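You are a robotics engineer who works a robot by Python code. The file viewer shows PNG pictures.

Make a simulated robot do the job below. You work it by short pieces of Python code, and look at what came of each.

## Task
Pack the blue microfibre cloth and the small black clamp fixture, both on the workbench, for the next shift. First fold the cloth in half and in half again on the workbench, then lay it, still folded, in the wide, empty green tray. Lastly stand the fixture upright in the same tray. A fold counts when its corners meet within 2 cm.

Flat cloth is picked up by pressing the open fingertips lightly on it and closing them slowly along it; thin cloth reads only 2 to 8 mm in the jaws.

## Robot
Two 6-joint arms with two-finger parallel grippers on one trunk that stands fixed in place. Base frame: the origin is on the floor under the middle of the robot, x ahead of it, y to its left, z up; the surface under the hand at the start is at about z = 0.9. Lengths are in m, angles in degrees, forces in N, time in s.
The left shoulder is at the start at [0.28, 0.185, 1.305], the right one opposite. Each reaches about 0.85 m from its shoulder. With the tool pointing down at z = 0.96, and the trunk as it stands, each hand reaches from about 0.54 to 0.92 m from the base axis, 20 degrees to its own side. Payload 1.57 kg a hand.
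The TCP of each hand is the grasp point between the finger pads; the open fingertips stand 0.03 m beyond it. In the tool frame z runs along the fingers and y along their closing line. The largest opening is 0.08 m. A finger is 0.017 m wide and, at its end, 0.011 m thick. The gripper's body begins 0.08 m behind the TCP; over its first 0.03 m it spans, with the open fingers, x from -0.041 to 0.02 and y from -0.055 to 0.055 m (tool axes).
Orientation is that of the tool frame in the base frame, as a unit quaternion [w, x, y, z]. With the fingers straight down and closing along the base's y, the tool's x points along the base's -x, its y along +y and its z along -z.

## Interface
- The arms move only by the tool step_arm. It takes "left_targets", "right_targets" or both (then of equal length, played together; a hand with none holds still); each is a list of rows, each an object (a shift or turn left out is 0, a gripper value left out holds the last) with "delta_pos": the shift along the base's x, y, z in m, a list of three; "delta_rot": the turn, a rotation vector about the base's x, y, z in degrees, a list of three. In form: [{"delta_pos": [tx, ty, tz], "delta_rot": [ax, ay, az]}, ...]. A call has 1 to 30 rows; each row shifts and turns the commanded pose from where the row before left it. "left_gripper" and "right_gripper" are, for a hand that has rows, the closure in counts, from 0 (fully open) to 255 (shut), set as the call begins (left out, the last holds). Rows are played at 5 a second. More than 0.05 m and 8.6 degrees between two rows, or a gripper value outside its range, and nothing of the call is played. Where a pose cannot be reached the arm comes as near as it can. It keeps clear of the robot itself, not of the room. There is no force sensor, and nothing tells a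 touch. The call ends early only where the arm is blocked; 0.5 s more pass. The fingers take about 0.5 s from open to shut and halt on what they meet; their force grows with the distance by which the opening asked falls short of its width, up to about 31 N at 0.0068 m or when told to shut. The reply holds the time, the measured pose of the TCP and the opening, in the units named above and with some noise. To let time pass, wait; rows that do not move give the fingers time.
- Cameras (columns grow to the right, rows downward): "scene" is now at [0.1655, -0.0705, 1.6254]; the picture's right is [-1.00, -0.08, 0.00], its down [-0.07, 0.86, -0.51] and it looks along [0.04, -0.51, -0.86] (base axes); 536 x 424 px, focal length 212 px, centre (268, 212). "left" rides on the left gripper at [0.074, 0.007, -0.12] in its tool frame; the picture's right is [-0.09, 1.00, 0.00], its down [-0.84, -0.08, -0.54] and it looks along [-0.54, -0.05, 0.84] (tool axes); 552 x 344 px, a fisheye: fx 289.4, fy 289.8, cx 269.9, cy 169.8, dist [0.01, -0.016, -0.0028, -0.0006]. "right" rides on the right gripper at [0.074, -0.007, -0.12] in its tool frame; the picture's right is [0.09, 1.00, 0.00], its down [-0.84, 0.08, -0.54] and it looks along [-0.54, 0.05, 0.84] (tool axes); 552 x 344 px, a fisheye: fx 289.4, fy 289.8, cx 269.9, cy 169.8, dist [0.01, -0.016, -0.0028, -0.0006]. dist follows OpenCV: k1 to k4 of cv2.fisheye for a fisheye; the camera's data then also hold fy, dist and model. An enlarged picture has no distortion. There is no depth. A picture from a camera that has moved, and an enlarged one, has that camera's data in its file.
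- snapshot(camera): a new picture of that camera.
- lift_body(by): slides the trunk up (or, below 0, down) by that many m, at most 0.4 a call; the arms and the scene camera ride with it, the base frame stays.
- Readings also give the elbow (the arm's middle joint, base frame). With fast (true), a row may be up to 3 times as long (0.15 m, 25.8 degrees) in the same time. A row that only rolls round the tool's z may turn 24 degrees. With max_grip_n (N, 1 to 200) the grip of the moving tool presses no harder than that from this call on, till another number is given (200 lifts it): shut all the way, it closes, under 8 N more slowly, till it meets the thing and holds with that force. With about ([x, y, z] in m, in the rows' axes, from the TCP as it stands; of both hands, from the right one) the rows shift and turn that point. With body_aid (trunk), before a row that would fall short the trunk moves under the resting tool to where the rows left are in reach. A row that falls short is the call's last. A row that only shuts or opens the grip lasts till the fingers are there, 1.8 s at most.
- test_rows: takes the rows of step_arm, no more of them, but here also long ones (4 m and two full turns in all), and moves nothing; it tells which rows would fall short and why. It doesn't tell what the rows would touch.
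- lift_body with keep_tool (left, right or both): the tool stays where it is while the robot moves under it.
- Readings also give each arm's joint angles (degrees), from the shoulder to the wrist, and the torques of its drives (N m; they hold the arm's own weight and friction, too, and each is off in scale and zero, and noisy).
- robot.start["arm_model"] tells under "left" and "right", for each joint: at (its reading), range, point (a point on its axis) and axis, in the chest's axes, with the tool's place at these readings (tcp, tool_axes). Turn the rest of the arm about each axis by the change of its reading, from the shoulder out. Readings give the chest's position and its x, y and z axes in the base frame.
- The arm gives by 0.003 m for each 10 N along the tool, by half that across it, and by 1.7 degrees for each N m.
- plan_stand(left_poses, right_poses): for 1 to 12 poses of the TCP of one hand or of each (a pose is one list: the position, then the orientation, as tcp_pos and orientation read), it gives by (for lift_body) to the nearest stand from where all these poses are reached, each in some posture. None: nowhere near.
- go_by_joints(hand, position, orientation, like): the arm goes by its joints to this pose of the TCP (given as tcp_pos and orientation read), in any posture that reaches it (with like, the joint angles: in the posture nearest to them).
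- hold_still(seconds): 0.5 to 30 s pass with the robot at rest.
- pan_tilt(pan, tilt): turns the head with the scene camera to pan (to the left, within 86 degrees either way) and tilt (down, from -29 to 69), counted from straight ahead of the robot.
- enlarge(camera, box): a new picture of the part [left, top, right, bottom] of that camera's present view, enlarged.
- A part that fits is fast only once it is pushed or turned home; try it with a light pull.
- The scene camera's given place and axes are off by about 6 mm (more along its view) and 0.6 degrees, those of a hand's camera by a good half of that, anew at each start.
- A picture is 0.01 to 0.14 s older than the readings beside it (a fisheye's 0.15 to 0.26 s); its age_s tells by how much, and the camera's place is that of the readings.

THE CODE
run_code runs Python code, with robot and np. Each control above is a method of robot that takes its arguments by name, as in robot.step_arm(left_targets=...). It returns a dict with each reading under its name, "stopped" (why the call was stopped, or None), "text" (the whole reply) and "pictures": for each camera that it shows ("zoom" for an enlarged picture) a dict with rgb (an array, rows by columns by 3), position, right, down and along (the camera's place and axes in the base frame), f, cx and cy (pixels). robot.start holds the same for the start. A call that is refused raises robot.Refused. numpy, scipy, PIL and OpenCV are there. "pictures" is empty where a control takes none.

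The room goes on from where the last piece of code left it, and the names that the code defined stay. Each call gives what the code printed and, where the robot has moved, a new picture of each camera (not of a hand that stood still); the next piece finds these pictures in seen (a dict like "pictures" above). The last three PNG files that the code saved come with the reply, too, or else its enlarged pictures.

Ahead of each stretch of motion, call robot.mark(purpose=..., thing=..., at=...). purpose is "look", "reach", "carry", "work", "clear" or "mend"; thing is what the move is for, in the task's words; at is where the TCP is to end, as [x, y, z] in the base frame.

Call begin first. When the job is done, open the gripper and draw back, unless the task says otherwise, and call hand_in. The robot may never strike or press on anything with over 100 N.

Request:
begin()

```text
The code runs in /workdir/runs/start0.
clock: 0.0
left_tcp_pos: [0.6014, -0.0956, 1.237]
left_orientation: [0.001, 0.0, 1.0, -0.001]
left_opening: 0.0799
left_joint angles: [-41.2, 23.6, 0.0, 99.6, 0.0, 56.8, 41.2]
left_joint torques: [-1.83, -11.52, -0.44, -5.08, -0.03, -0.01, -0.05]
left_elbow: [0.4009, 0.0746, 1.5927]
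right_tcp_pos: [0.3199, -0.4692, 1.1579]
right_orientation: [0.0, 0.0, 1.0, 0.0]
right_opening: 0.0799
right_joint angles: [81.9, 13.1, 0.0, 136.5, 0.0, 30.4, -81.9]
right_joint torques: [0.01, -6.84, -0.47, -3.18, 0.11, -0.03, -0.03]
right_elbow: [0.2984, -0.2923, 1.6205]
trunk travel left (down, up): [-0.9, 0.09]
chest position: [0.2801, 0.0004, 1.305]
chest axes: [[1.0, -0.0002, -0.0001], [0.0002, 1.0, 0.0001], [0.0001, -0.0001, 1.0]]
head pan, tilt: [-85.6, 59.2]
at 0 s; pictures: scene, right, left
```

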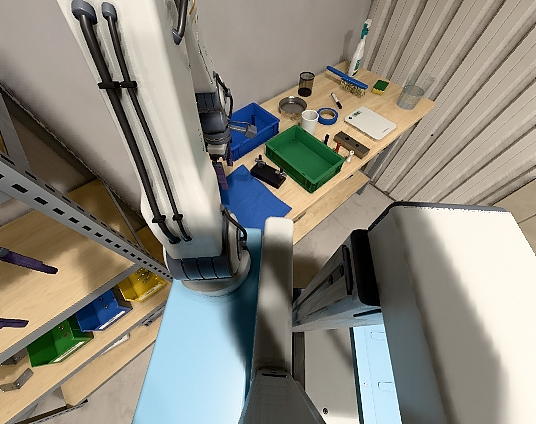

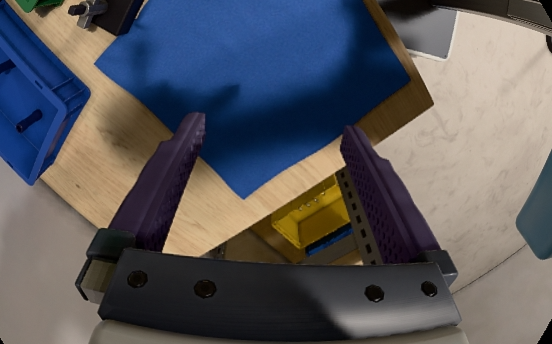

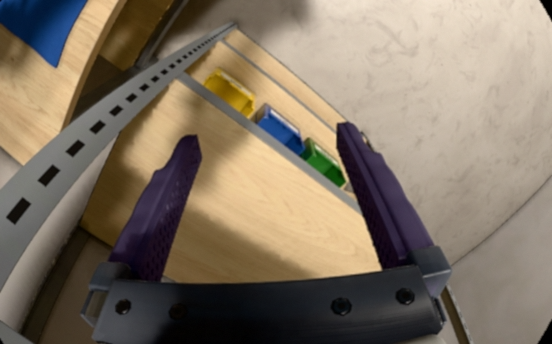

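```python
print(robot.start.keys())
for k,v in robot.start.items():
    if k not in ('pictures','text'): print(k,v)
for c,p in robot.start['pictures'].items():
    print(c,{k:v for k,v in p.items() if k!='rgb'}, p['rgb'].shape)
r=robot.enlarge(camera='scene',box=[200,100,380,240])
print({k:v for k,v in r['pictures']['zoom'].items() if k!='rgb'}, r['pictures']['zoom']['rgb'].shape)
z1=r['pictures']['zoom']
r=robot.enlarge(camera='scene',box=[210,140,310,230])
z2=r['pictures']['zoom']
r=robot.enlarge(camera='scene',box=[250,0,450,170])
z3=r['pictures']['zoom']
```

```text
dict_keys(['stopped', 'text', 'clock', 'left_tcp_pos', 'left_orientation', 'left_opening', 'left_joint angles', 'left_joint torques', 'left_elbow', 'right_tcp_pos', 'right_orientation', 'right_opening', 'right_joint angles', 'right_joint torques', 'right_elbow', 'trunk travel left (down, up)', 'chest position', 'chest axes', 'head pan, tilt', 'pictures', 'arm_model'])
stopped None
clock 0.0
left_tcp_pos [0.6014, -0.0956, 1.237]
left_orientation [0.001, 0.0, 1.0, -0.001]
left_opening 0.0799
left_joint angles [-41.2, 23.6, 0.0, 99.6, 0.0, 56.8, 41.2]
left_joint torques [-1.83, -11.52, -0.44, -5.08, -0.03, -0.01, -0.05]
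left_elbow [0.4009, 0.0746, 1.5927]
right_tcp_pos [0.3199, -0.4692, 1.1579]
right_orientation [0.0, 0.0, 1.0, 0.0]
right_opening 0.0799
right_joint angles [81.9, 13.1, 0.0, 136.5, 0.0, 30.4, -81.9]
right_joint torques [0.01, -6.84, -0.47, -3.18, 0.11, -0.03, -0.03]
right_elbow [0.2984, -0.2923, 1.6205]
trunk travel left (down, up) [-0.9, 0.09]
chest position [0.2801, 0.0004, 1.305]
chest axes [[1.0, -0.0002, -0.0001], [0.0002, 1.0, 0.0001], [0.0001, -0.0001, 1.0]]
head pan, tilt [-85.6, 59.2]
arm_model {'left': {'at': [-41.21, 23.58, 0.0, 99.62, -0.01, 56.8, 41.19], 'range': [[-112.0, 112.0], [-18.0, 155.0], [0.0, 0.0], [2.0, 147.0], [-164.0, 164.0], [-115.0, 115.0], [-172.0, 172.0]], 'point': [[-0.0001, 0.1851, -0.0999], [-0.0001, 0.1851, 0.0001], [0.0296, 0.1591, 0.0905], [0.1233, 0.0771, 0.2871], [0.1966, 0.0129, 0.2657], [0.3213, -0.0964, 0.1573], [0.3213, -0.0964, 0.0873]], 'axis': [[-0.0001, 0.0001, 1.0], [0.6588, 0.7523, 0.0], [0.0, 0.0, 0.0], [0.6588, 0.7523, 0.0], [-0.6296, 0.5513, 0.5474], [0.6588, 0.7523, 0.0001], [-0.0002, 0.0, 1.0]], 'slides': [False, False, False, False, False, False, False], 'tcp': [0.3214, -0.0964, -0.0677], 'tool_axes': [[-1.0, 0.0004, -0.0002], [0.0004, 1.0, 0.0], [0.0002, 0.0, -1.0]]}, 'right': {'at': [81.94, 13.13, 0.0, 136.49, -0.02, 30.38, -81.93], 'range': [[-112.0, 112.0], [-18.0, 155.0], [0.0, 0.0], [2.0, 147.0], [-164.0, 164.0], [-115.0, 115.0], [-172.0, 172.0]], 'point': [[-0.0001, -0.1849, -0.0999], [-0.0001, -0.1849, 0.0001], [0.003, -0.2071, 0.0961], [0.0152, -0.293, 0.3121], [0.0261, -0.37, 0.2496], [0.0402, -0.4693, 0.0787], [0.0402, -0.4693, 0.0087]], 'axis': [[0.0001, -0.0001, -1.0], [0.9901, 0.1402, 0.0001], [0.0, 0.0, 0.0], [0.9901, 0.1402, 0.0001], [0.071, -0.5009, -0.8626], [0.9901, 0.1405, -0.0002], [-0.0001, -0.0003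, -1.0]], 'slides': [False, False, False, False, False, False, False], 'tcp': [0.0401, -0.4693, -0.1463], 'tool_axes': [[-1.0, -0.0001, 0.0001], [-0.0001, 1.0, -0.0003], [-0.0001, -0.0003, -1.0]]}}
scene {'position': array([ 0.1655, -0.0705,  1.6254]), 'right': array([-9.971e-01, -7.570e-02,  1.000e-04]), 'down': array([-0.065 ,  0.8565, -0.512 ]), 'along': array([ 0.0387, -0.5105, -0.859 ]), 'f': 211.5, 'cx': 268.0, 'cy': 212.0, 'age_s': 0.019} (424, 536, 3)
right {'position': array([ 0.2473, -0.476 ,  1.28  ]), 'right': array([-9.110e-02,  9.959e-01,  6.000e-04]), 'down': array([0.8374, 0.0763, 0.5413]), 'along': array([ 0.539 ,  0.0499, -0.8408]), 'f': 289.4, 'cx': 269.9, 'cy': 169.8, 'fy': 289.8, 'dist': array([ 0.01  , -0.016 , -0.0028, -0.0006]), 'model': 'fisheye', 'age_s': 0.214} (344, 552, 3)
left {'position': array([ 0.5286, -0.0897,  1.3581]), 'right': array([ 9.210e-02,  9.958e-01, -2.000e-04]), 'down': array([ 0.8367, -0.0774,  0.5421]), 'along': array([ 0.5398, -0.05  , -0.8403]), 'f': 289.4, 'cx': 269.9, 'cy': 169.8, 'fy': 289.8, 'dist': array([ 0.01  , -0.016 , -0.0028, -0.0006]), 'model': 'fisheye', 'age_s': 0.206} (344, 552, 3)
{'position': array([ 0.1655, -0.0705,  1.6254]), 'right': array([-9.971e-01, -7.570e-02,  1.000e-04]), 'down': array([-0.065 ,  0.8565, -0.512 ]), 'along': array([ 0.0387, -0.5105, -0.859 ]), 'f': 629.7, 'cx': 202.5, 'cy': 337.1, 'age_s': 0.019} (424, 536, 3)
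at 0 s; pictures: 002_zoom.png, 003_zoom.png, 004_zoom.png
```

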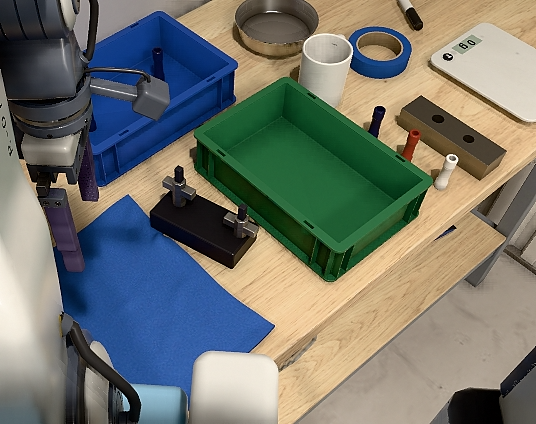

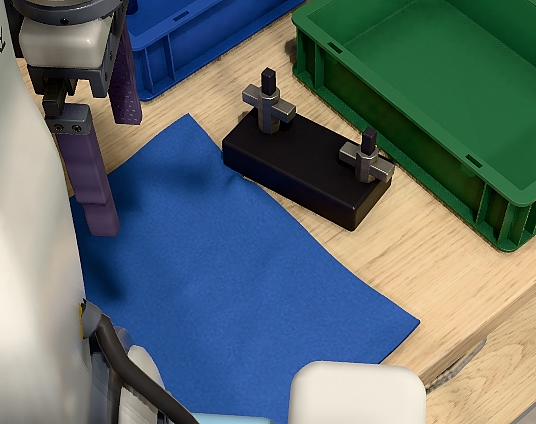

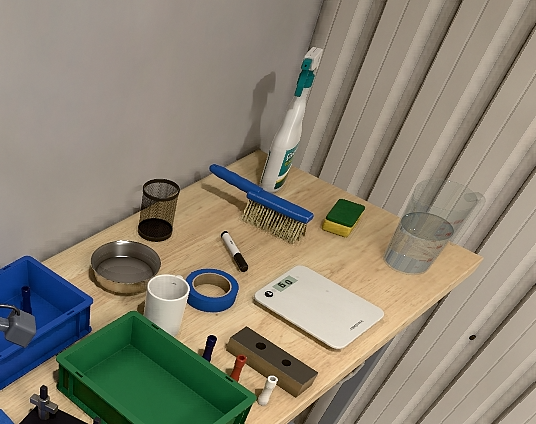

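```python
import cv2, numpy as np
from PIL import Image
from scipy.spatial.transform import Rotation as Rot
def ray(p,u,v):
    if p.get('model')=='fisheye':
        K=np.array([[p['f'],0,p['cx']],[0,p['fy'],p['cy']],[0,0,1.]])
        x,y=cv2.fisheye.undistortPoints(np.array([[[u,v]]],float),K,np.array(p['dist'],float).reshape(4,1))[0,0]
    else:
        x=(u-p['cx'])/p['f']; y=(v-p['cy'])/p.get('fy',p['f'])
    d=x*np.array(p['right'])+y*np.array(p['down'])+np.array(p['along'])
    return d/np.linalg.norm(d)
def hit(p,u,v,z=0.9):
    d=ray(p,u,v); o=np.array(p['position']); return o+d*(z-o[2])/d[2]
def proj(p,P):
    P=np.atleast_2d(np.array(P,float))-np.array(p['position'])
    x=P@np.array(p['right']); y=P@np.array(p['down']); z=P@np.array(p['along'])
    if p.get('model')=='fisheye':
        r=np.hypot(x,y); th=np.arctan2(r,z); k=p['dist']
        td=th*(1+k[0]*th**2+k[1]*th**4+k[2]*th**6+k[3]*th**8)
        s=td/np.maximum(r,1e-9)
        u=p['cx']+p['f']*x*s; v=p['cy']+p['fy']*y*s
        u[th>1.4]=-1e4
        return np.stack([u,v],1)
    u=p['cx']+p['f']*x/z; v=p['cy']+p.get('fy',p['f'])*y/z
    u[z<=0]=-1e4
    return np.stack([u,v],1)
def tri(obs):
    A=np.zeros((3,3)); b=np.zeros(3)
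    for p,u,v in obs:
        d=ray(p,u,v); M=np.eye(3)-np.outer(d,d); A+=M; b+=M@np.array(p['position'])
    X=np.linalg.solve(A,b)
    return X,[float(np.linalg.norm(np.cross(X-np.array(p['position']),ray(p,u,v)))) for p,u,v in obs]
def topmap(p,xr,yr,z=0.9,res=0.001,name=None,grid=0.05):
    # picture: right=+x, up=+y
    xs=np.arange(xr[0],xr[1],res); ys=np.arange(yr[1],yr[0],-res)
    X,Y=np.meshgrid(xs,ys); P=np.stack([X.ravel(),Y.ravel(),np.full(X.size,z)],1)
    uv=proj(p,P).astype(np.float32)
    im=cv2.remap(p['rgb'],uv[:,0].reshape(X.shape),uv[:,1].reshape(X.shape),cv2.INTER_CUBIC)
    im=np.ascontiguousarray(im); ov=im.copy()
    if grid:
        for gx in np.arange(np.ceil(xr[0]/grid)*grid,xr[1],grid):
            c=int(round((gx-xr[0])/res)); cv2.line(ov,(c,0),(c,im.shape[0]),(255,255,255),1)
        for gy in np.arange(np.ceil(yr[0]/grid)*grid,yr[1],grid):
            c=int(round((yr[1]-gy)/res)); cv2.line(ov,(0,c),(im.shape[1],c),(255,255,255),1)
        im=cv2.addWeighted(im,0.75,ov,0.25,0)
        for gx in np.arange(np.ceil(xr[0]/grid)*grid,xr[1],grid):
            c=int(round((gx-xr[0])/res)); cv2.putText(im,'%.2f'%gx,(c+1,12),0,0.38,(255,255,0),1)
        for gy in np.arange(np.ceil(yr[0]/grid)*grid,yr[1],grid):
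            c=int(round((yr[1]-gy)/res)); cv2.putText(im,'%.2f'%gy,(1,c-2),0,0.38,(255,255,0),1)
    if name: Image.fromarray(im).save(name)
    return im
def up(p,name,s=2,box=None):
    im=p['rgb']
    if box: im=im[box[1]:box[3],box[0]:box[2]]
    Image.fromarray(cv2.resize(im,None,fx=s,fy=s,interpolation=cv2.INTER_CUBIC)).save(name)
S0=robot.start['pictures']
topmap(S0['right'],(-0.1,0.7),(-0.95,-0.15),name='a.png')
topmap(z1,(-0.25,0.55),(-1.05,-0.25),name='b.png')
topmap(S0['left'],(0.1,1.0),(-0.7,0.2),name='c.png')
```

```text
at 0 s; pictures: a.png, b.png, c.png
```

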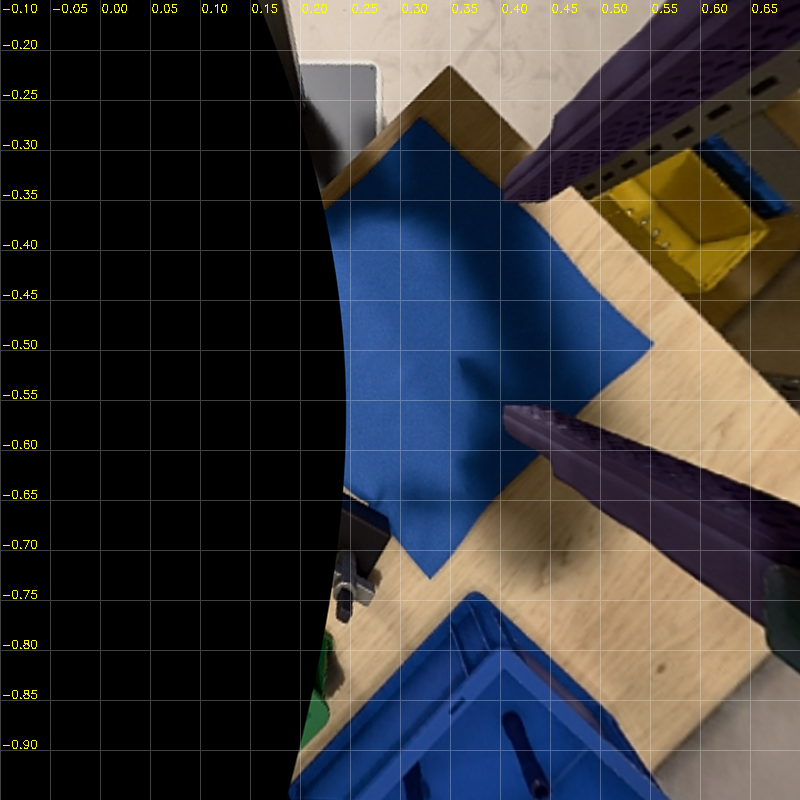

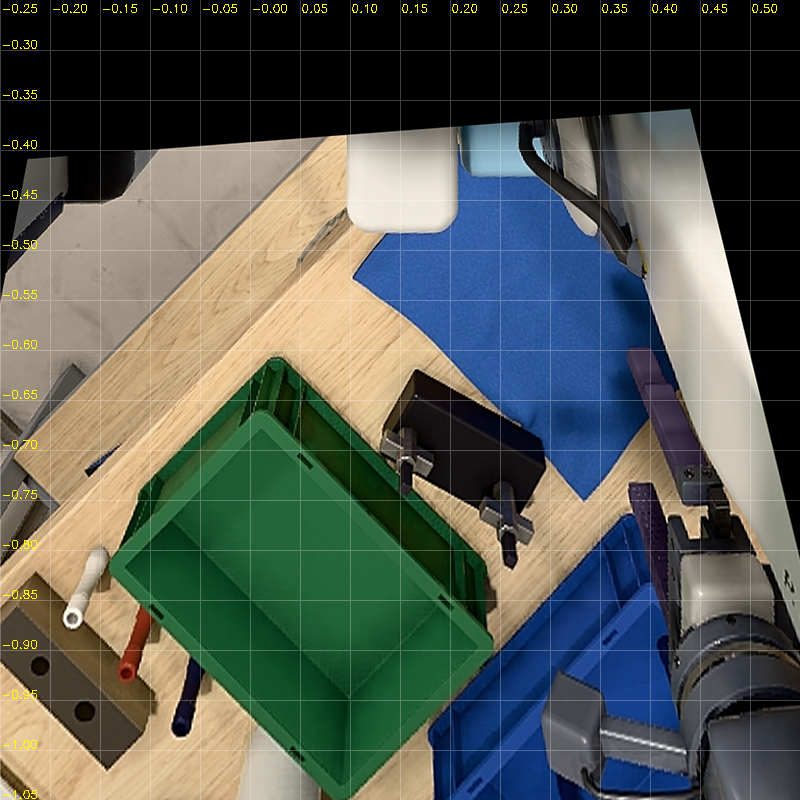

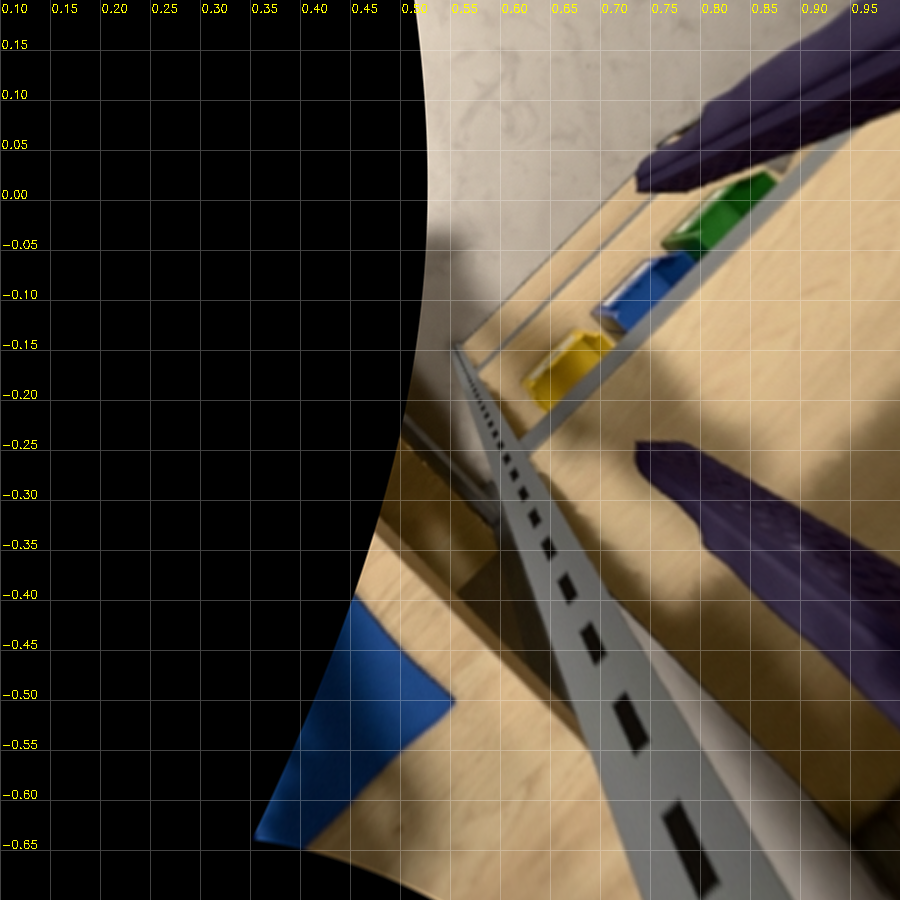

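```python
def zoom(cam,box):
    return robot.enlarge(camera=cam,box=box)['pictures']['zoom']
z4=zoom('scene',[235,148,295,196])
z5=zoom('right',[40,0,200,100])
z6=zoom('scene',[258,115,353,200])
```

```text
at 0 s; pictures: 005_zoom.png, 006_zoom.png, 007_zoom.png
```

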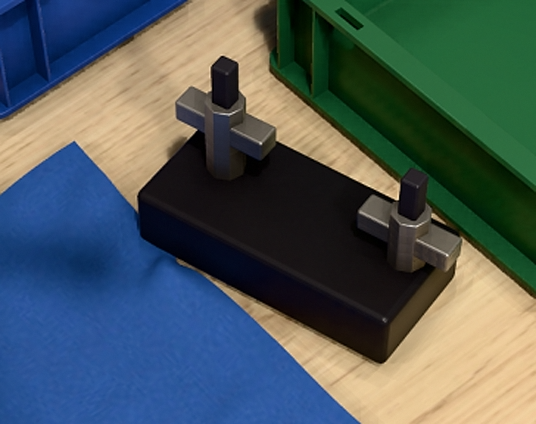

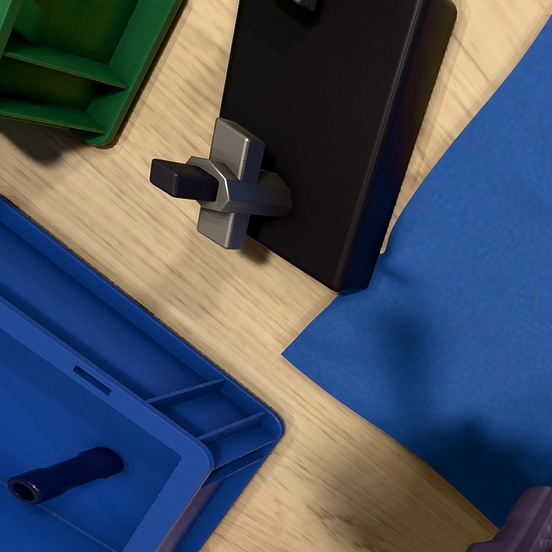

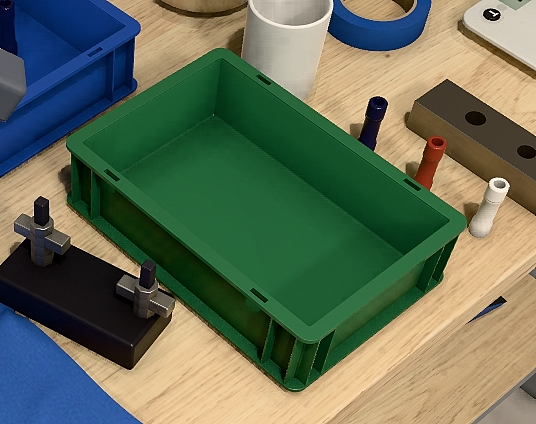

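```python
np.set_printoptions(precision=4,suppress=True,linewidth=150)
print('C',tri([(z4,75,141),(z5,282,354)]))
print('post1 top',tri([(z4,224,63),(z5,163,176)]))
print('fix top corner near C',tri([(z4,139,196),(z5,338,291)]))
print('fix top corner near D',tri([(z4,386,320),(z5,428,-8)]))
print('fix bot corner near D',tri([(z4,384,362),(z5,457,8)]))
print('tray bottom corner',tri([(z4,272,72),(z5,110,143)]))
z7=zoom('right',[200,150,300,230]); z8=zoom('left',[0,0,130,100]); z9=zoom('right',[360,30,460,130])
```

```text
C (array([ 0.3129, -0.6742,  0.9813]), [0.0005954036092521127, 0.0005954036092519923])
post1 top (array([ 0.2419, -0.646 ,  1.06  ]), [0.003673365914096951, 0.003673365914096973])
fix top corner near C (array([ 0.2794, -0.6348,  0.9903]), [0.001151392121949182, 0.0011513921219491786])
fix top corner near D (array([ 0.1686, -0.5906,  0.9634]), [0.005398597364945891, 0.005398597364945797])
fix bot corner near D (array([ 0.1675, -0.587 ,  0.9384]), [0.004376738537563263, 0.004376738537563199])
tray bottom corner (array([ 0.2306, -0.7389,  0.9637]), [0.00439150273307029, 0.004391502733070253])
at 0 s; pictures: 008_zoom.png, 009_zoom.png, 010_zoom.png
```

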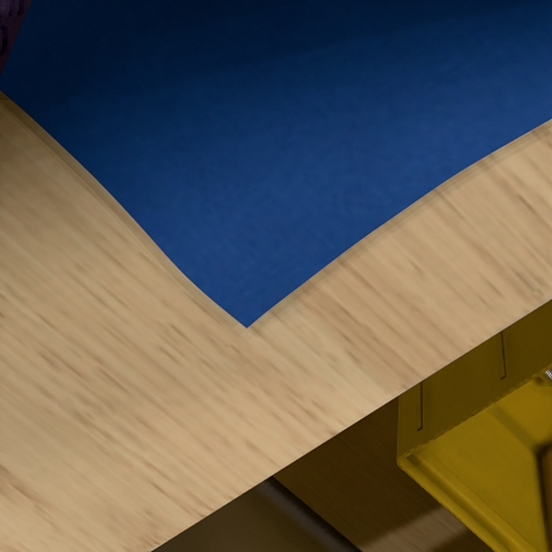

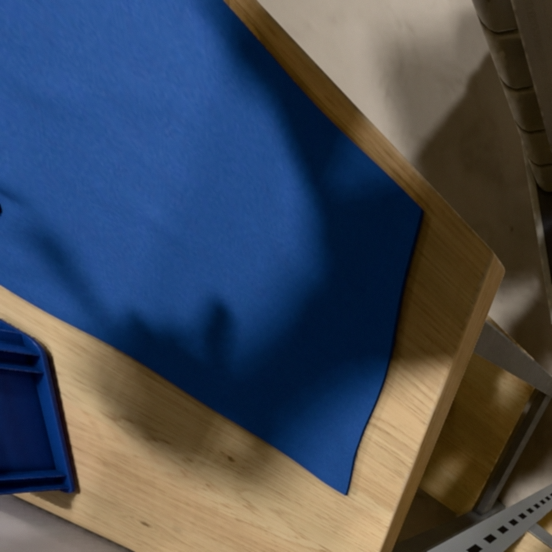

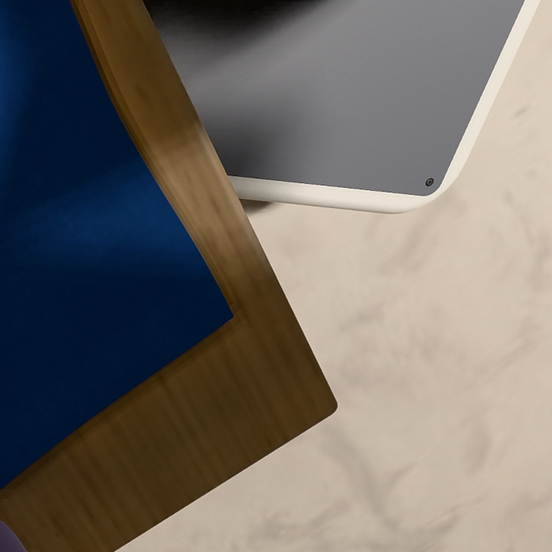

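```python
print('B',tri([(z7,247,328),(z8,347,494)]))
print('A',tri([(z9,234,317),(z8,423,211)]))
print('bench corner',tri([(z9,337,410),(z8,497,259)]))
z10=zoom('left',[0,0,70,60])
for z in (0.89,0.9,0.91):
    print(z,'A',hit(z9,234,317,z),hit(z8,423,211,z),'B',hit(z7,247,328,z),hit(z8,347,494,z),'C',hit(z5,282,354,z),hit(z4,75,141,z),'D',hit(z2,420,321,z))
```

```text
B (array([ 0.5539, -0.4924,  0.9047]), [0.0016542966871088572, 0.0016542966871088821])
A (array([ 0.323 , -0.2688,  0.9033]), [0.0035029393699021446, 0.0035029393699020197])
bench corner (array([ 0.355 , -0.2108,  0.8931]), [0.0037540111700876374, 0.003754011170087557])
0.89 A [ 0.3228 -0.2593  0.89  ] [ 0.3202 -0.2758  0.89  ] B [ 0.564  -0.4921  0.89  ] [ 0.5558 -0.5072  0.89  ] C [ 0.3321 -0.7346  0.89  ] [ 0.3344 -0.7598  0.89  ] D [ 0.101  -0.5334  0.89  ]
0.9 A [ 0.3209 -0.2648  0.9   ] [ 0.3247 -0.2719  0.9   ] B [ 0.5559 -0.4917  0.9   ] [ 0.5552 -0.4983  0.9   ] C [ 0.3299 -0.728   0.9   ] [ 0.3322 -0.7504  0.9   ] D [ 0.1019 -0.5271  0.9   ]
0.91 A [ 0.3189 -0.2704  0.91  ] [ 0.3291 -0.2679  0.91  ] B [ 0.5478 -0.4912  0.91  ] [ 0.5547 -0.4894  0.91  ] C [ 0.3278 -0.7214  0.91  ] [ 0.3299 -0.741   0.91  ] D [ 0.1028 -0.5208  0.91  ]
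at 0 s; pictures: 011_zoom.png
```

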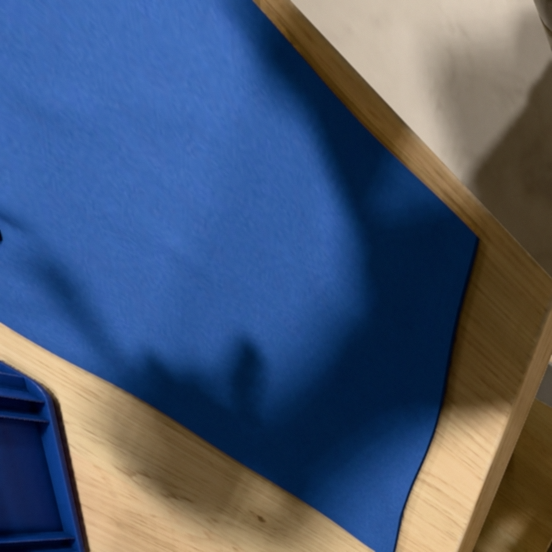

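```python
from scipy.optimize import least_squares
AM=robot.start['arm_model']
def fk(q,side='right',cz=1.305):
    m=AM[side]; R=np.eye(3); t=np.zeros(3); pts=[]
    for i in range(7):
        a=np.array(m['axis'][i],float); p=np.array(m['point'][i],float)
        pts.append(R@p+t)
        if np.linalg.norm(a)<0.5: continue
        Ri=Rot.from_rotvec(a/np.linalg.norm(a)*np.radians(q[i]-m['at'][i])).as_matrix()
        t=t+R@(p-Ri@p); R=R@Ri
    c=np.array([0.2801,0.0004,cz])
    return R@np.array(m['tcp'])+t+c, R@np.array(m['tool_axes']).T, np.array(pts)+c
def ik(P,R,q0,side='right',cz=1.305):
    rg=np.array(AM[side]['range']); idx=[0,1,3,4,5,6]
    def f(x):
        q=np.zeros(7); q[idx]=x; p,r,_=fk(q,side,cz)
        return np.r_[(p-P)*100,Rot.from_matrix(r@R.T).as_rotvec()*20]
    x0=np.clip(np.array(q0,float)[idx],rg[idx,0]+1e-3,rg[idx,1]-1e-3)
    s=least_squares(f,x0,bounds=(rg[idx,0],rg[idx,1]))
    q=np.zeros(7); q[idx]=s.x
    return q,np.linalg.norm(s.fun[:3])/100,np.degrees(np.linalg.norm(s.fun[3:])/20)
OB=np.array([0.352,-0.214,0]); U=np.array([-0.695,-0.719,0]); U/=np.linalg.norm(U); V=np.array([-U[1],U[0],0]); Z=np.array([0,0,1.])
def W(u,v,z): return OB+u*U+v*V+z*Z
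def uv(P): P=np.array(P)-OB; return np.array([P@U,P@V,P[2]])
def Rtool(xang,lean_u=0,lean_v=0):
    # xang: direction of the tool's x (camera side) in bench frame, deg from U toward V ; lean: the wrist leans toward +U / +V by deg
    x=np.cos(np.radians(xang))*U+np.sin(np.radians(xang))*V; z=-Z; R=np.stack([x,np.cross(z,x),z],1)
    l=lean_u*U+lean_v*V
    return Rot.from_rotvec(np.radians(np.cross(Z,l))).as_matrix()@R
def q2R(q): return Rot.from_quat([q[1],q[2],q[3],q[0]]).as_matrix()
def R2q(R): x=Rot.from_matrix(R).as_quat(); return [float(x[3]),float(x[0]),float(x[1]),float(x[2])]
def bmap(p,ur,vr,z=0.902,res=0.001,name=None,grid=0.05):
    # picture as seen from the robot: right=+U, up=+V
    us=np.arange(ur[0],ur[1],res); vs=np.arange(vr[1],vr[0],-res)
    X,Y=np.meshgrid(us,vs); P=OB+X.reshape(-1,1)*U+Y.reshape(-1,1)*V+z*Z
    w=proj(p,P).astype(np.float32)
    im=np.ascontiguousarray(cv2.remap(p['rgb'],w[:,0].reshape(X.shape),w[:,1].reshape(X.shape),cv2.INTER_CUBIC))
    im=(255*(im/255.)**0.7).astype(np.uint8); ov=im.copy()
    if grid:
        gu=np.arange(np.ceil(ur[0]/grid)*grid,ur[1],grid); gv=np.arange(np.ceil(vr[0]/grid)*grid,vr[1],grid)
        for g in gu: c=int(round((g-ur[0])/res)); cv2.line(ov,(c,0),(c,im.shape[0]),(255,255,255),1)
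        for g in gv: c=int(round((vr[1]-g)/res)); cv2.line(ov,(0,c),(im.shape[1],c),(255,255,255),1)
        im=cv2.addWeighted(im,0.8,ov,0.2,0)
        for g in gu: c=int(round((g-ur[0])/res)); cv2.putText(im,'%.2f'%g,(c+1,12),0,0.38,(255,255,0),1)
        for g in gv: c=int(round((vr[1]-g)/res)); cv2.putText(im,'%.2f'%g,(1,c-2),0,0.38,(255,255,0),1)
    if name: Image.fromarray(im).save(name)
    return im
print(U,V)
qs=robot.start['right_joint angles']
for nm,(u,v),xa,lu,lv in [('C',(0.36,0.325),-90,0,0),('B',(0.09,0.325),-90,-40,0),('B2',(0.09,0.325),-90,0,0),('D',(0.32,0.12),-90,0,0),('A',(0.09,0.035),-90,0,30),('A',(0.09,0.035),90,0,30),('A',(0.09,0.035),90,-20,35),('A',(0.09,0.035),90,0,20),('A',(0.09,0.035),90,0,0)]:
  for cz in (1.305,1.39):
    R=Rtool(xa,lu,lv); P=W(u,v,0.9)-0.03*R[:,2]
    q,e,a=ik(P,R,qs,cz=cz)
    print(nm,xa,lu,lv,cz,q.round(0),round(e,4),round(a,1),'elbow',fk(q,cz=cz)[2][3],robot.plan_stand(right_poses=[list(map(float,P))+R2q(R)])['text'][:150] if cz==1.305 else '')
bmap(S0['right'],(-0.1,0.7),(-0.1,0.7),name='a.png')
bmap(z1,(0.1,0.9),(-0.1,0.7),name='b.png')
bmap(z8,(-0.2,0.6),(-0.1,0.7),name='c.png')
```

```text
[-0.695 -0.719  0.   ] [ 0.719 -0.695  0.   ]
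C -90 0 0 1.305 [ 84.  72.   0.  74.  -0.  34. -40.] 0.0 0.0 elbow [ 0.3146 -0.5057  1.3751] by: -0.1
C -90 0 0 1.39 [ 84.  85.   0.  62.  -0.  33. -40.] 0.0 0.0 elbow [ 0.3154 -0.513   1.3814] 
B -90 -40 0 1.305 [  30.   72.    0.   98.  115.  -44. -105.] 0.0 0.0 elbow [ 0.561  -0.3436  1.3756] by: 0.0
B -90 -40 0 1.39 [  30.   86.    0.   85.  114.  -43. -103.] 0.0 0.0 elbow [ 0.5674 -0.3473  1.3778] 
B2 -90 0 0 1.305 [ 53.  61.   0. 106.   0.  12.  -9.] 0.0 0.0 elbow [ 0.4646 -0.4275  1.4321] by: 0.0
B2 -90 0 0 1.39 [53. 75.  0. 97.  0.  8. -9.] 0.0 0.0 elbow [ 0.4777 -0.4449  1.4388] 
D -90 0 0 1.305 [101.  59.   0. 118.  -0.   3. -56.] 0.0 0.0 elbow [ 0.2249 -0.4792  1.4444] by: 0.0
D -90 0 0 1.39 [101.  74.   0. 109.   0.  -2. -57.] 0.0 0.0 elbow [ 0.2202 -0.5045  1.4476] 
A -90 0 30 1.305 [ 59.  66.   0. 135. -42.  11.  29.] 0.0 0.0 elbow [ 0.4439 -0.4535  1.4053] by: 0.0
A -90 0 30 1.39 [ 59.  82.   0. 122. -56.   9.  43.] 0.0 0.0 elbow [ 0.4519 -0.4666  1.401 ] 
A 90 0 30 1.305 [  59.   66.    0.  135.  -43.   11. -151.] 0.0 0.0 elbow [ 0.4439 -0.4535  1.4054] by: 0.0
A 90 0 30 1.39 [  59.   82.    0.  122.  -56.    9. -137.] 0.0 0.0 elbow [ 0.4519 -0.4666  1.401 ] 
A 90 -20 35 1.305 [  39.   71.    0.  130.  -45.   23. -127.] 0.0 0.0 elbow [ 0.5292 -0.3885  1.3794] by: 0.0
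A 90 -20 35 1.39 [  39.   86.    0.  116.  -48.   22. -124.] 0.0 0.0 elbow [ 0.5356 -0.3937  1.3772] 
A 90 0 20 1.305 [  61.   65.    0.  144. -148.   11.  -48.] 0.0 0.0 elbow [ 0.4293 -0.4593  1.4123] by: 0.0
A 90 0 20 1.39 [  61.   81.    0.  131. -156.   15.  -40.] 0.0 0.0 elbow [ 0.4377 -0.4747  1.4046] 
A 90 0 0 1.305 [  63.   68.    0.  147. -164.   26.  -33.] 0.0258 11.9 elbow [ 0.4238 -0.4675  1.3974] by: None
A 90 0 0 1.39 [  77.   79.    0.  129.  -39.  -10. -172.] 0.0349 20.7 elbow [ 0.3561 -0.5049  1.4183]
at 0 s; pictures: scene, a.png, b.png, c.png
```

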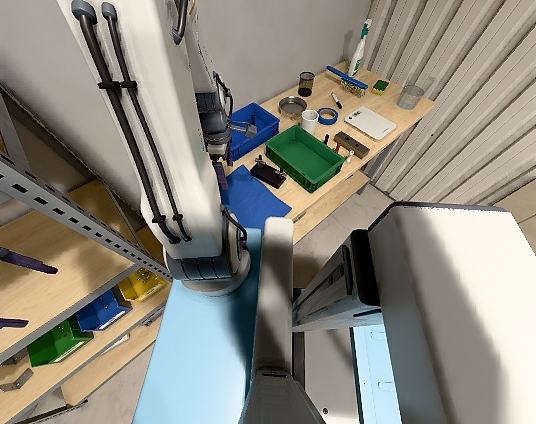

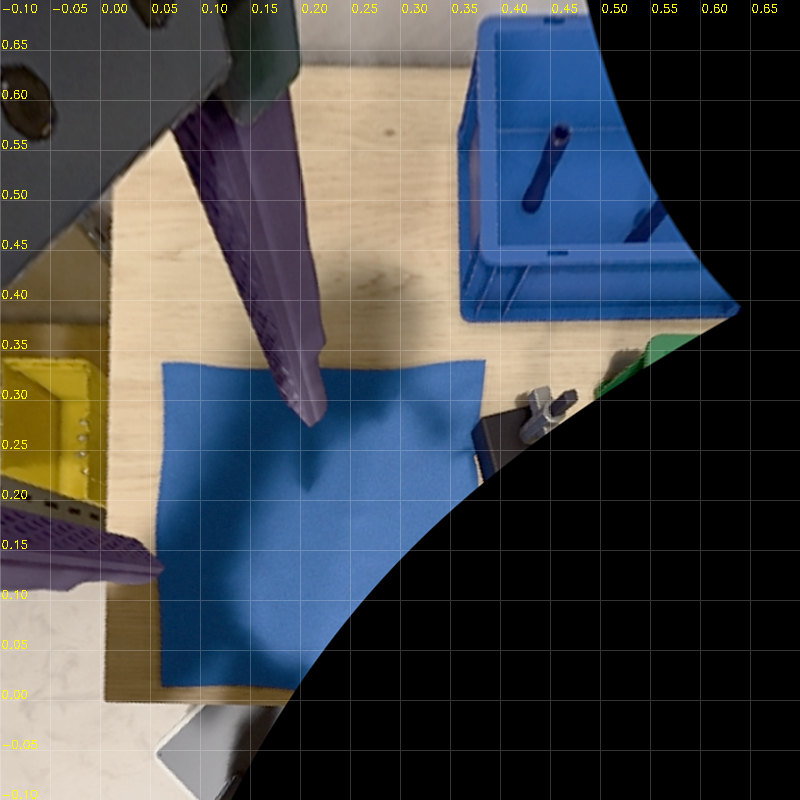

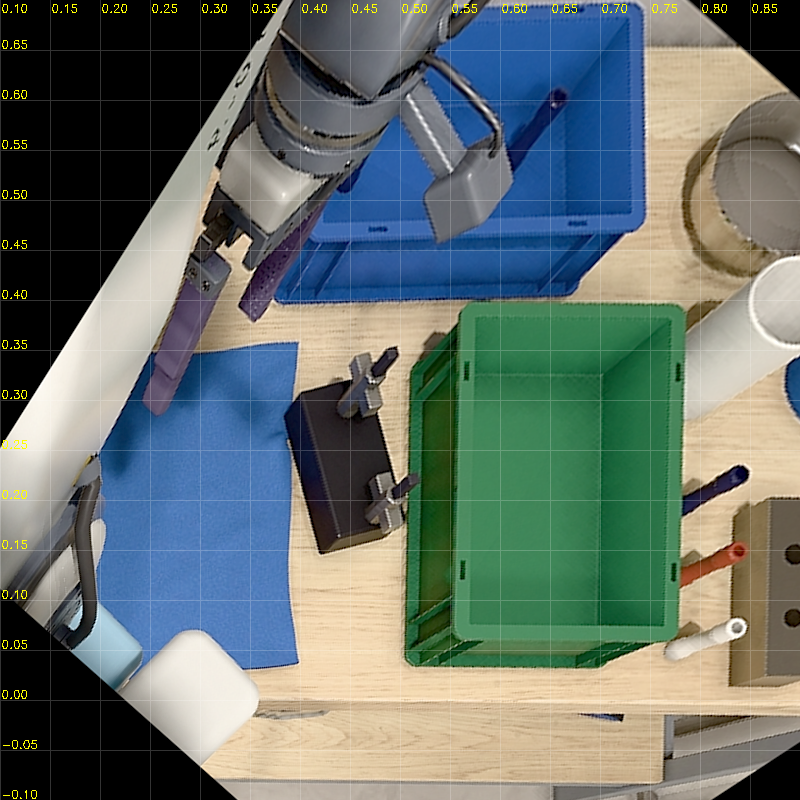

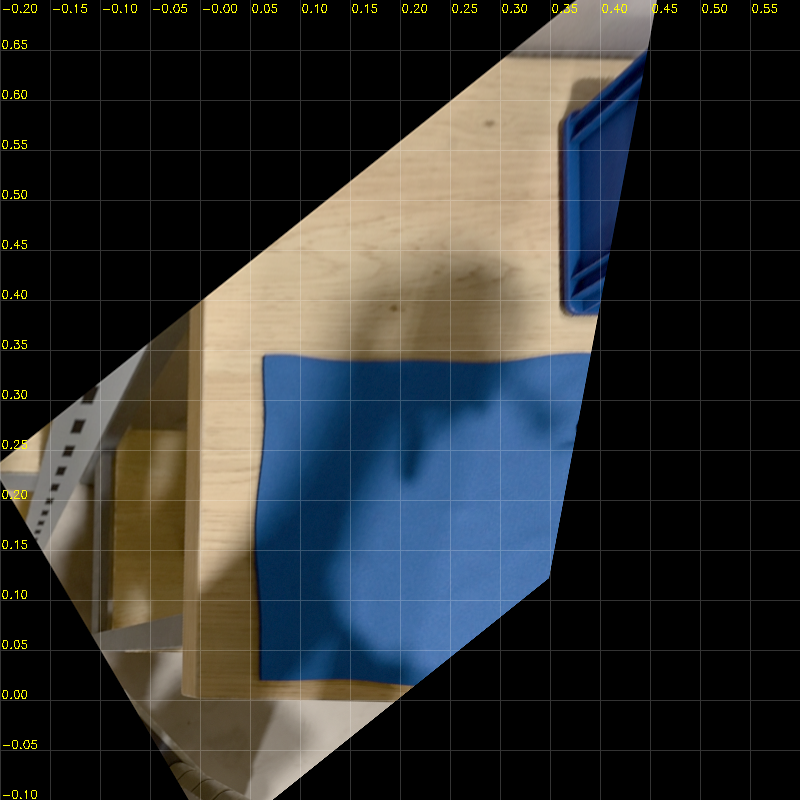

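```python
z11=zoom('right',[400,60,552,300])
z12=zoom('scene',[0,100,300,424])
z13=zoom('left',[0,0,330,300])
```

```text
at 0 s; pictures: 022_zoom.png, 023_zoom.png, 024_zoom.png
```

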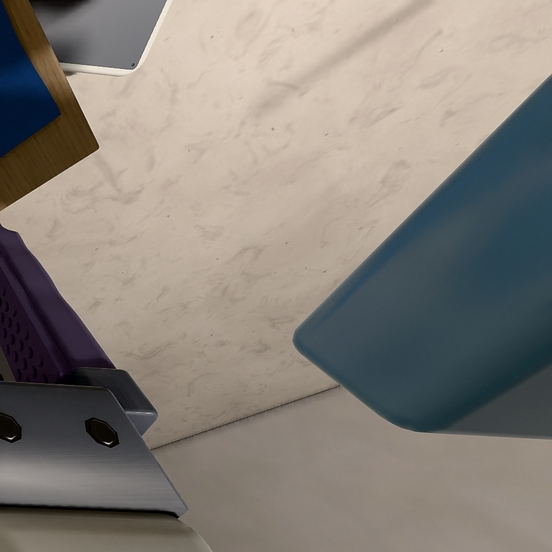

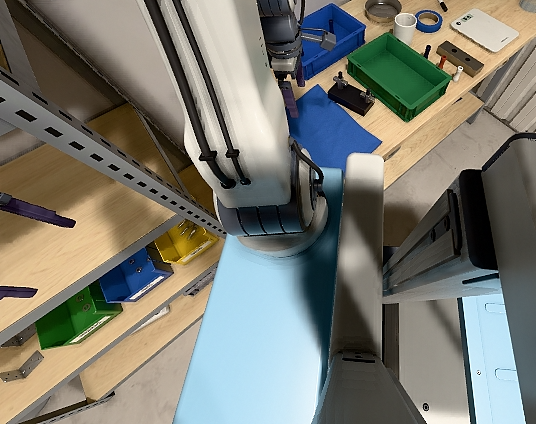

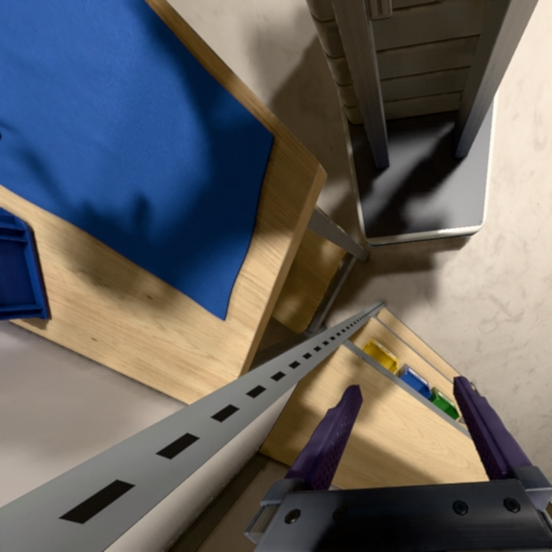

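```python
for y in (-0.245,-0.26):
  for px in [(297,338),(420,430)]:
    d=ray(z11,*px); o=z11['position']; print('chest',y,o+d*(y-o[1])/d[1])
print(hit(S0['scene'],260,229,1.2),hit(S0['scene'],175,281,1.2),hit(S0['scene'],131,423,1.2))
print('post foot',hit(z13,383,302,0.0),uv(hit(z13,383,302,0.0)))
# post edges: azimuths from left and scene cameras
for px in [(0,505),(100,450),(75,551),(200,455),(97,502)]:
    d=ray(z13,*px); print('L',px,np.degrees(np.arctan2(d[1],d[0])), d)
for px in [(0,68),(0,122),(100,166),(100,135),(31,111)]:
    d=ray(z12,*px); print('S',px,np.degrees(np.arctan2(d[1],d[0])), d)
```

```text
chest -0.245 [ 0.3662 -0.245   1.1474]
chest -0.245 [ 0.3659 -0.245   1.1953]
chest -0.26 [ 0.3585 -0.26    1.156 ]
chest -0.26 [ 0.3582 -0.26    1.2008]
[ 0.1991 -0.2779  1.2   ] [ 0.3545 -0.1525  1.2   ] [0.358  0.0515 1.2   ]
post foot [ 0.6016 -0.2539  0.    ] [-0.1448  0.2072  0.    ]
L (0, 505) -70.9422230855108 [ 0.3175 -0.9192 -0.2331]
L (100, 450) -71.09250558220835 [ 0.3002 -0.8765 -0.3763]
L (75, 551) -61.45095586122169 [ 0.4681 -0.8604 -0.2014]
L (200, 455) -60.861623010717466 [ 0.4297 -0.7707 -0.4705]
L (97, 502) -64.9417501029496 [ 0.4054 -0.8671 -0.2895]
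S (0, 68) -26.474451470275916 [ 0.8058 -0.4013 -0.4354]
S (0, 122) -20.560334701060707 [ 0.8091 -0.3035 -0.5032]
S (100, 166) -22.160951756698744 [ 0.6938 -0.2826 -0.6624]
S (100, 135) -26.826587523561884 [ 0.6998 -0.3539 -0.6204]
S (31, 111) -23.974160122979153 [ 0.782  -0.3477 -0.5173]
at 0 s; pictures: none, as the robot has not moved
```

```python
z14=zoom('right',[90,0,170,70])
z15=zoom('right',[90,50,250,210])
bmap(z14,(0.28,0.44),(0.19,0.35),res=0.0002,name='a.png',grid=0.02)
up(z14,'b.png',1.5); up(z15,'c.png',1.5)
```

```text
at 0 s; pictures: a.png, b.png, c.png
```

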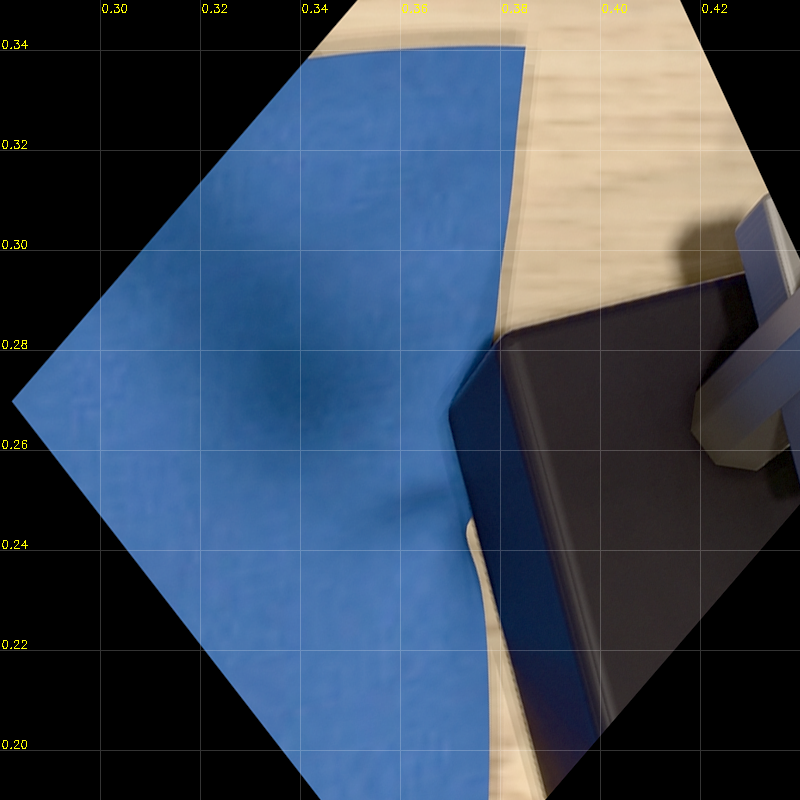

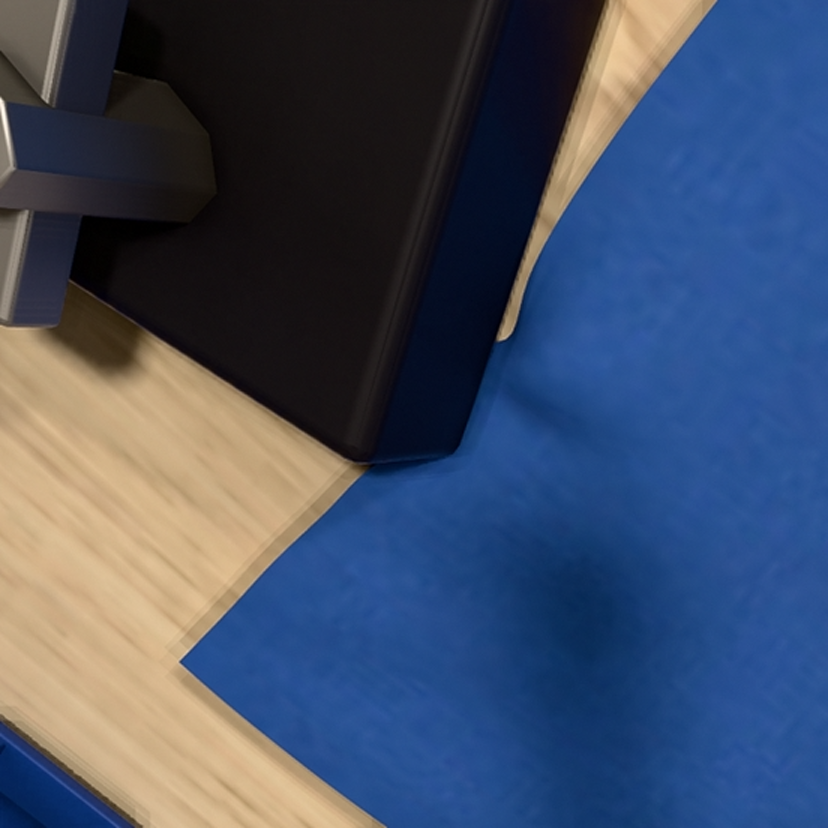

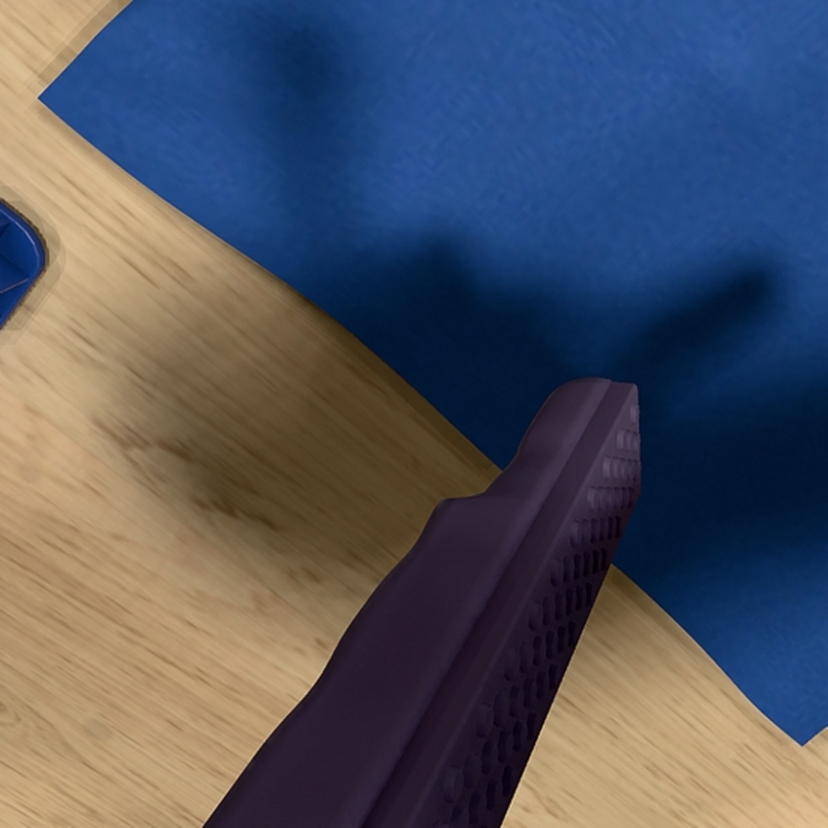

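```python
from scipy.interpolate import CubicSpline, PchipInterpolator
st={'P':np.array(robot.start['right_tcp_pos']),'R':q2R(robot.start['right_orientation']),'q':robot.start['right_joint angles'],'cz':1.305,'last':robot.start}
def cnt(w): return int(round(255*(1-w/0.08)))
def pose(u,v,z,xa=-90,lu=0,lv=0):
    # (u,v,z): the point between the fingertips
    R=Rtool(xa,lu,lv); return W(u,v,z)-0.03*R[:,2],R
def tip(r=None):
    r=r or st['last']; R=q2R(r['right_orientation']); return uv(np.array(r['right_tcp_pos'])+0.03*R[:,2])
def path(wps,speed=0.15,rspeed=30,n=None,ease=True,start=None):
    P0,R0=start or (st['P'],st['R'])
    ps=[P0+0.03*R0[:,2]]+[p+0.03*R[:,2] for p,R in wps]; Rs=[R0]+[R for p,R in wps]
    rv=[Rot.from_matrix(R@R0.T).as_rotvec() for R in Rs]
    T=[0]
    for i in range(1,len(ps)):
        T.append(T[-1]+max(np.linalg.norm(ps[i]-ps[i-1])/speed,np.degrees(Rot.from_matrix(Rs[i]@Rs[i-1].T).magnitude())/rspeed,1e-3))
    f=PchipInterpolator(T,np.c_[np.array([uv(p) for p in ps]),np.array(rv)])
    n=n or max(1,int(np.ceil(T[-1]*5*(1.2 if ease else 1))))
    s=np.arange(1,n+1)/n
    if ease and n>2: s=s-0.6*np.sin(2*np.pi*s)/(2*np.pi)*0.6
    out=[]
    for x in f(s*T[-1]):
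        R=Rot.from_rotvec(x[3:]).as_matrix()@R0; out.append((W(*x[:3])-0.03*R[:,2],R))
    return out
def rows_of(poses,start=None):
    P,R=start or (st['P'],st['R']); rows=[]
    for p,r in poses:
        rows.append({'delta_pos':[float(x) for x in p-P],'delta_rot':[float(x) for x in np.degrees(Rot.from_matrix(r@R.T).as_rotvec())]}); P,R=p,r
    return rows
def check(poses,cz=None,q=None,every=1):
    q=q if q is not None else st['q']; cz=cz or st['cz']
    for i,(p,R) in enumerate(poses):
        q,e,a=ik(p,R,q,cz=cz); pts=fk(q,cz=cz)[2]
        if i%every==0 or i==len(poses)-1: print(i,'tip',uv(p+0.03*R[:,2]).round(3),'q',q.round(0),'err',round(e,4),round(a,1),'elb',uv(pts[3]).round(2))
    return q
def report(r):
    st['last']=r; st['q']=r['right_joint angles']; st['cz']=r['chest position'][2]
    print('t',r['clock'],'stop',r['stopped'],'tip',tip(r),'err',(np.array(r['right_tcp_pos'])-st['P']),'rot',round(np.degrees(Rot.from_matrix(q2R(r['right_orientation'])@st['R'].T).magnitude()),2),'open',r['right_opening'],'q',r['right_joint angles'],'tq',r['right_joint torques'],'cz',st['cz'])
def go(poses,grip=None,**kw):
    for k in range(0,len(poses),30):
        ch=poses[k:k+30]; a=dict(kw)
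        if grip is not None: a['right_gripper']=grip
        r=robot.step_arm(right_targets=rows_of(ch),**a)
        st['P'],st['R']=ch[-1]
        report(r)
        if r['stopped']:
            print(r['text']); st['P']=np.array(r['right_tcp_pos']); st['R']=q2R(r['right_orientation']); break
    return r
def mark(purpose,thing,P): robot.mark(purpose=purpose,thing=thing,at=[round(float(x),4) for x in P])
pp=path([pose(0.33,0.29,1.02,-85),pose(0.357,0.328,0.945)],speed=0.17)
check(pp,every=2)
t=robot.test_rows(right_targets=rows_of(pp)); print(t['text'])
```

```text
0 tip [0.219 0.168 1.123] q [ 82.  16.   0. 133.  -0.  31. -78.] err 0.0 0.0 elb [0.11 0.03 1.61]
2 tip [0.252 0.201 1.106] q [ 83.  25.   0. 124.  -0.  32. -67.] err 0.0 0.0 elb [0.14 0.06 1.59]
4 tip [0.292 0.244 1.072] q [ 84.  36.   0. 111.  -0.  33. -55.] err 0.0 0.0 elb [0.17 0.1  1.55]
6 tip [0.326 0.285 1.027] q [ 84.  48.   0.  97.  -0.  35. -46.] err 0.0 0.0 elb [0.2  0.13 1.5 ]
8 tip [0.346 0.312 0.982] q [ 84.  58.   0.  86.  -0.  36. -41.] err 0.0 0.0 elb [0.22 0.16 1.45]
10 tip [0.357 0.328 0.945] q [ 83.  65.   0.  78.  -0.  37. -39.] err 0.0 0.0 elb [0.23 0.17 1.41]
every row is in reach
at 0 s; pictures: scene
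```

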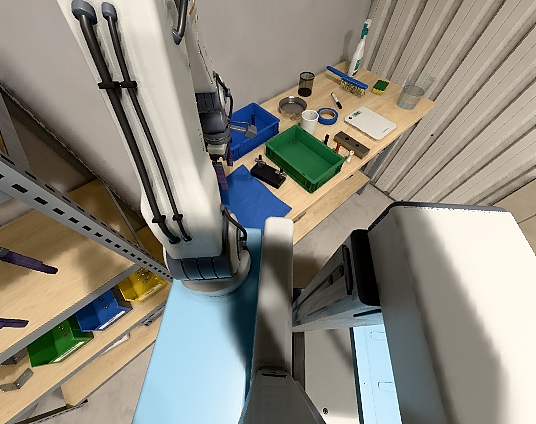

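```python
mark('reach','far right corner of the blue microfibre cloth',pose(0.357,0.328,0.902)[0])
r=go(pp,grip=cnt(0.042))
p1=robot.snapshot(camera='right')['pictures']['right']
up(p1,'a.png',2)
bmap(p1,(0.2,0.6),(0.2,0.6),res=0.0005,name='b.png',grid=0.02)
```

```text
t 2.9 stop None tip [0.3561 0.328  0.9458] err [0.0007 0.0005 0.0008] rot 0.32 open 0.042 q [83.3, 65.2, 0.0, 77.4, 0.1, 37.8, -39.2] tq [0.39, -16.09, -0.46, -3.81, 0.09, -0.15, -0.11] cz 1.305
at 3 s; pictures: scene, right, a.png, b.png
```

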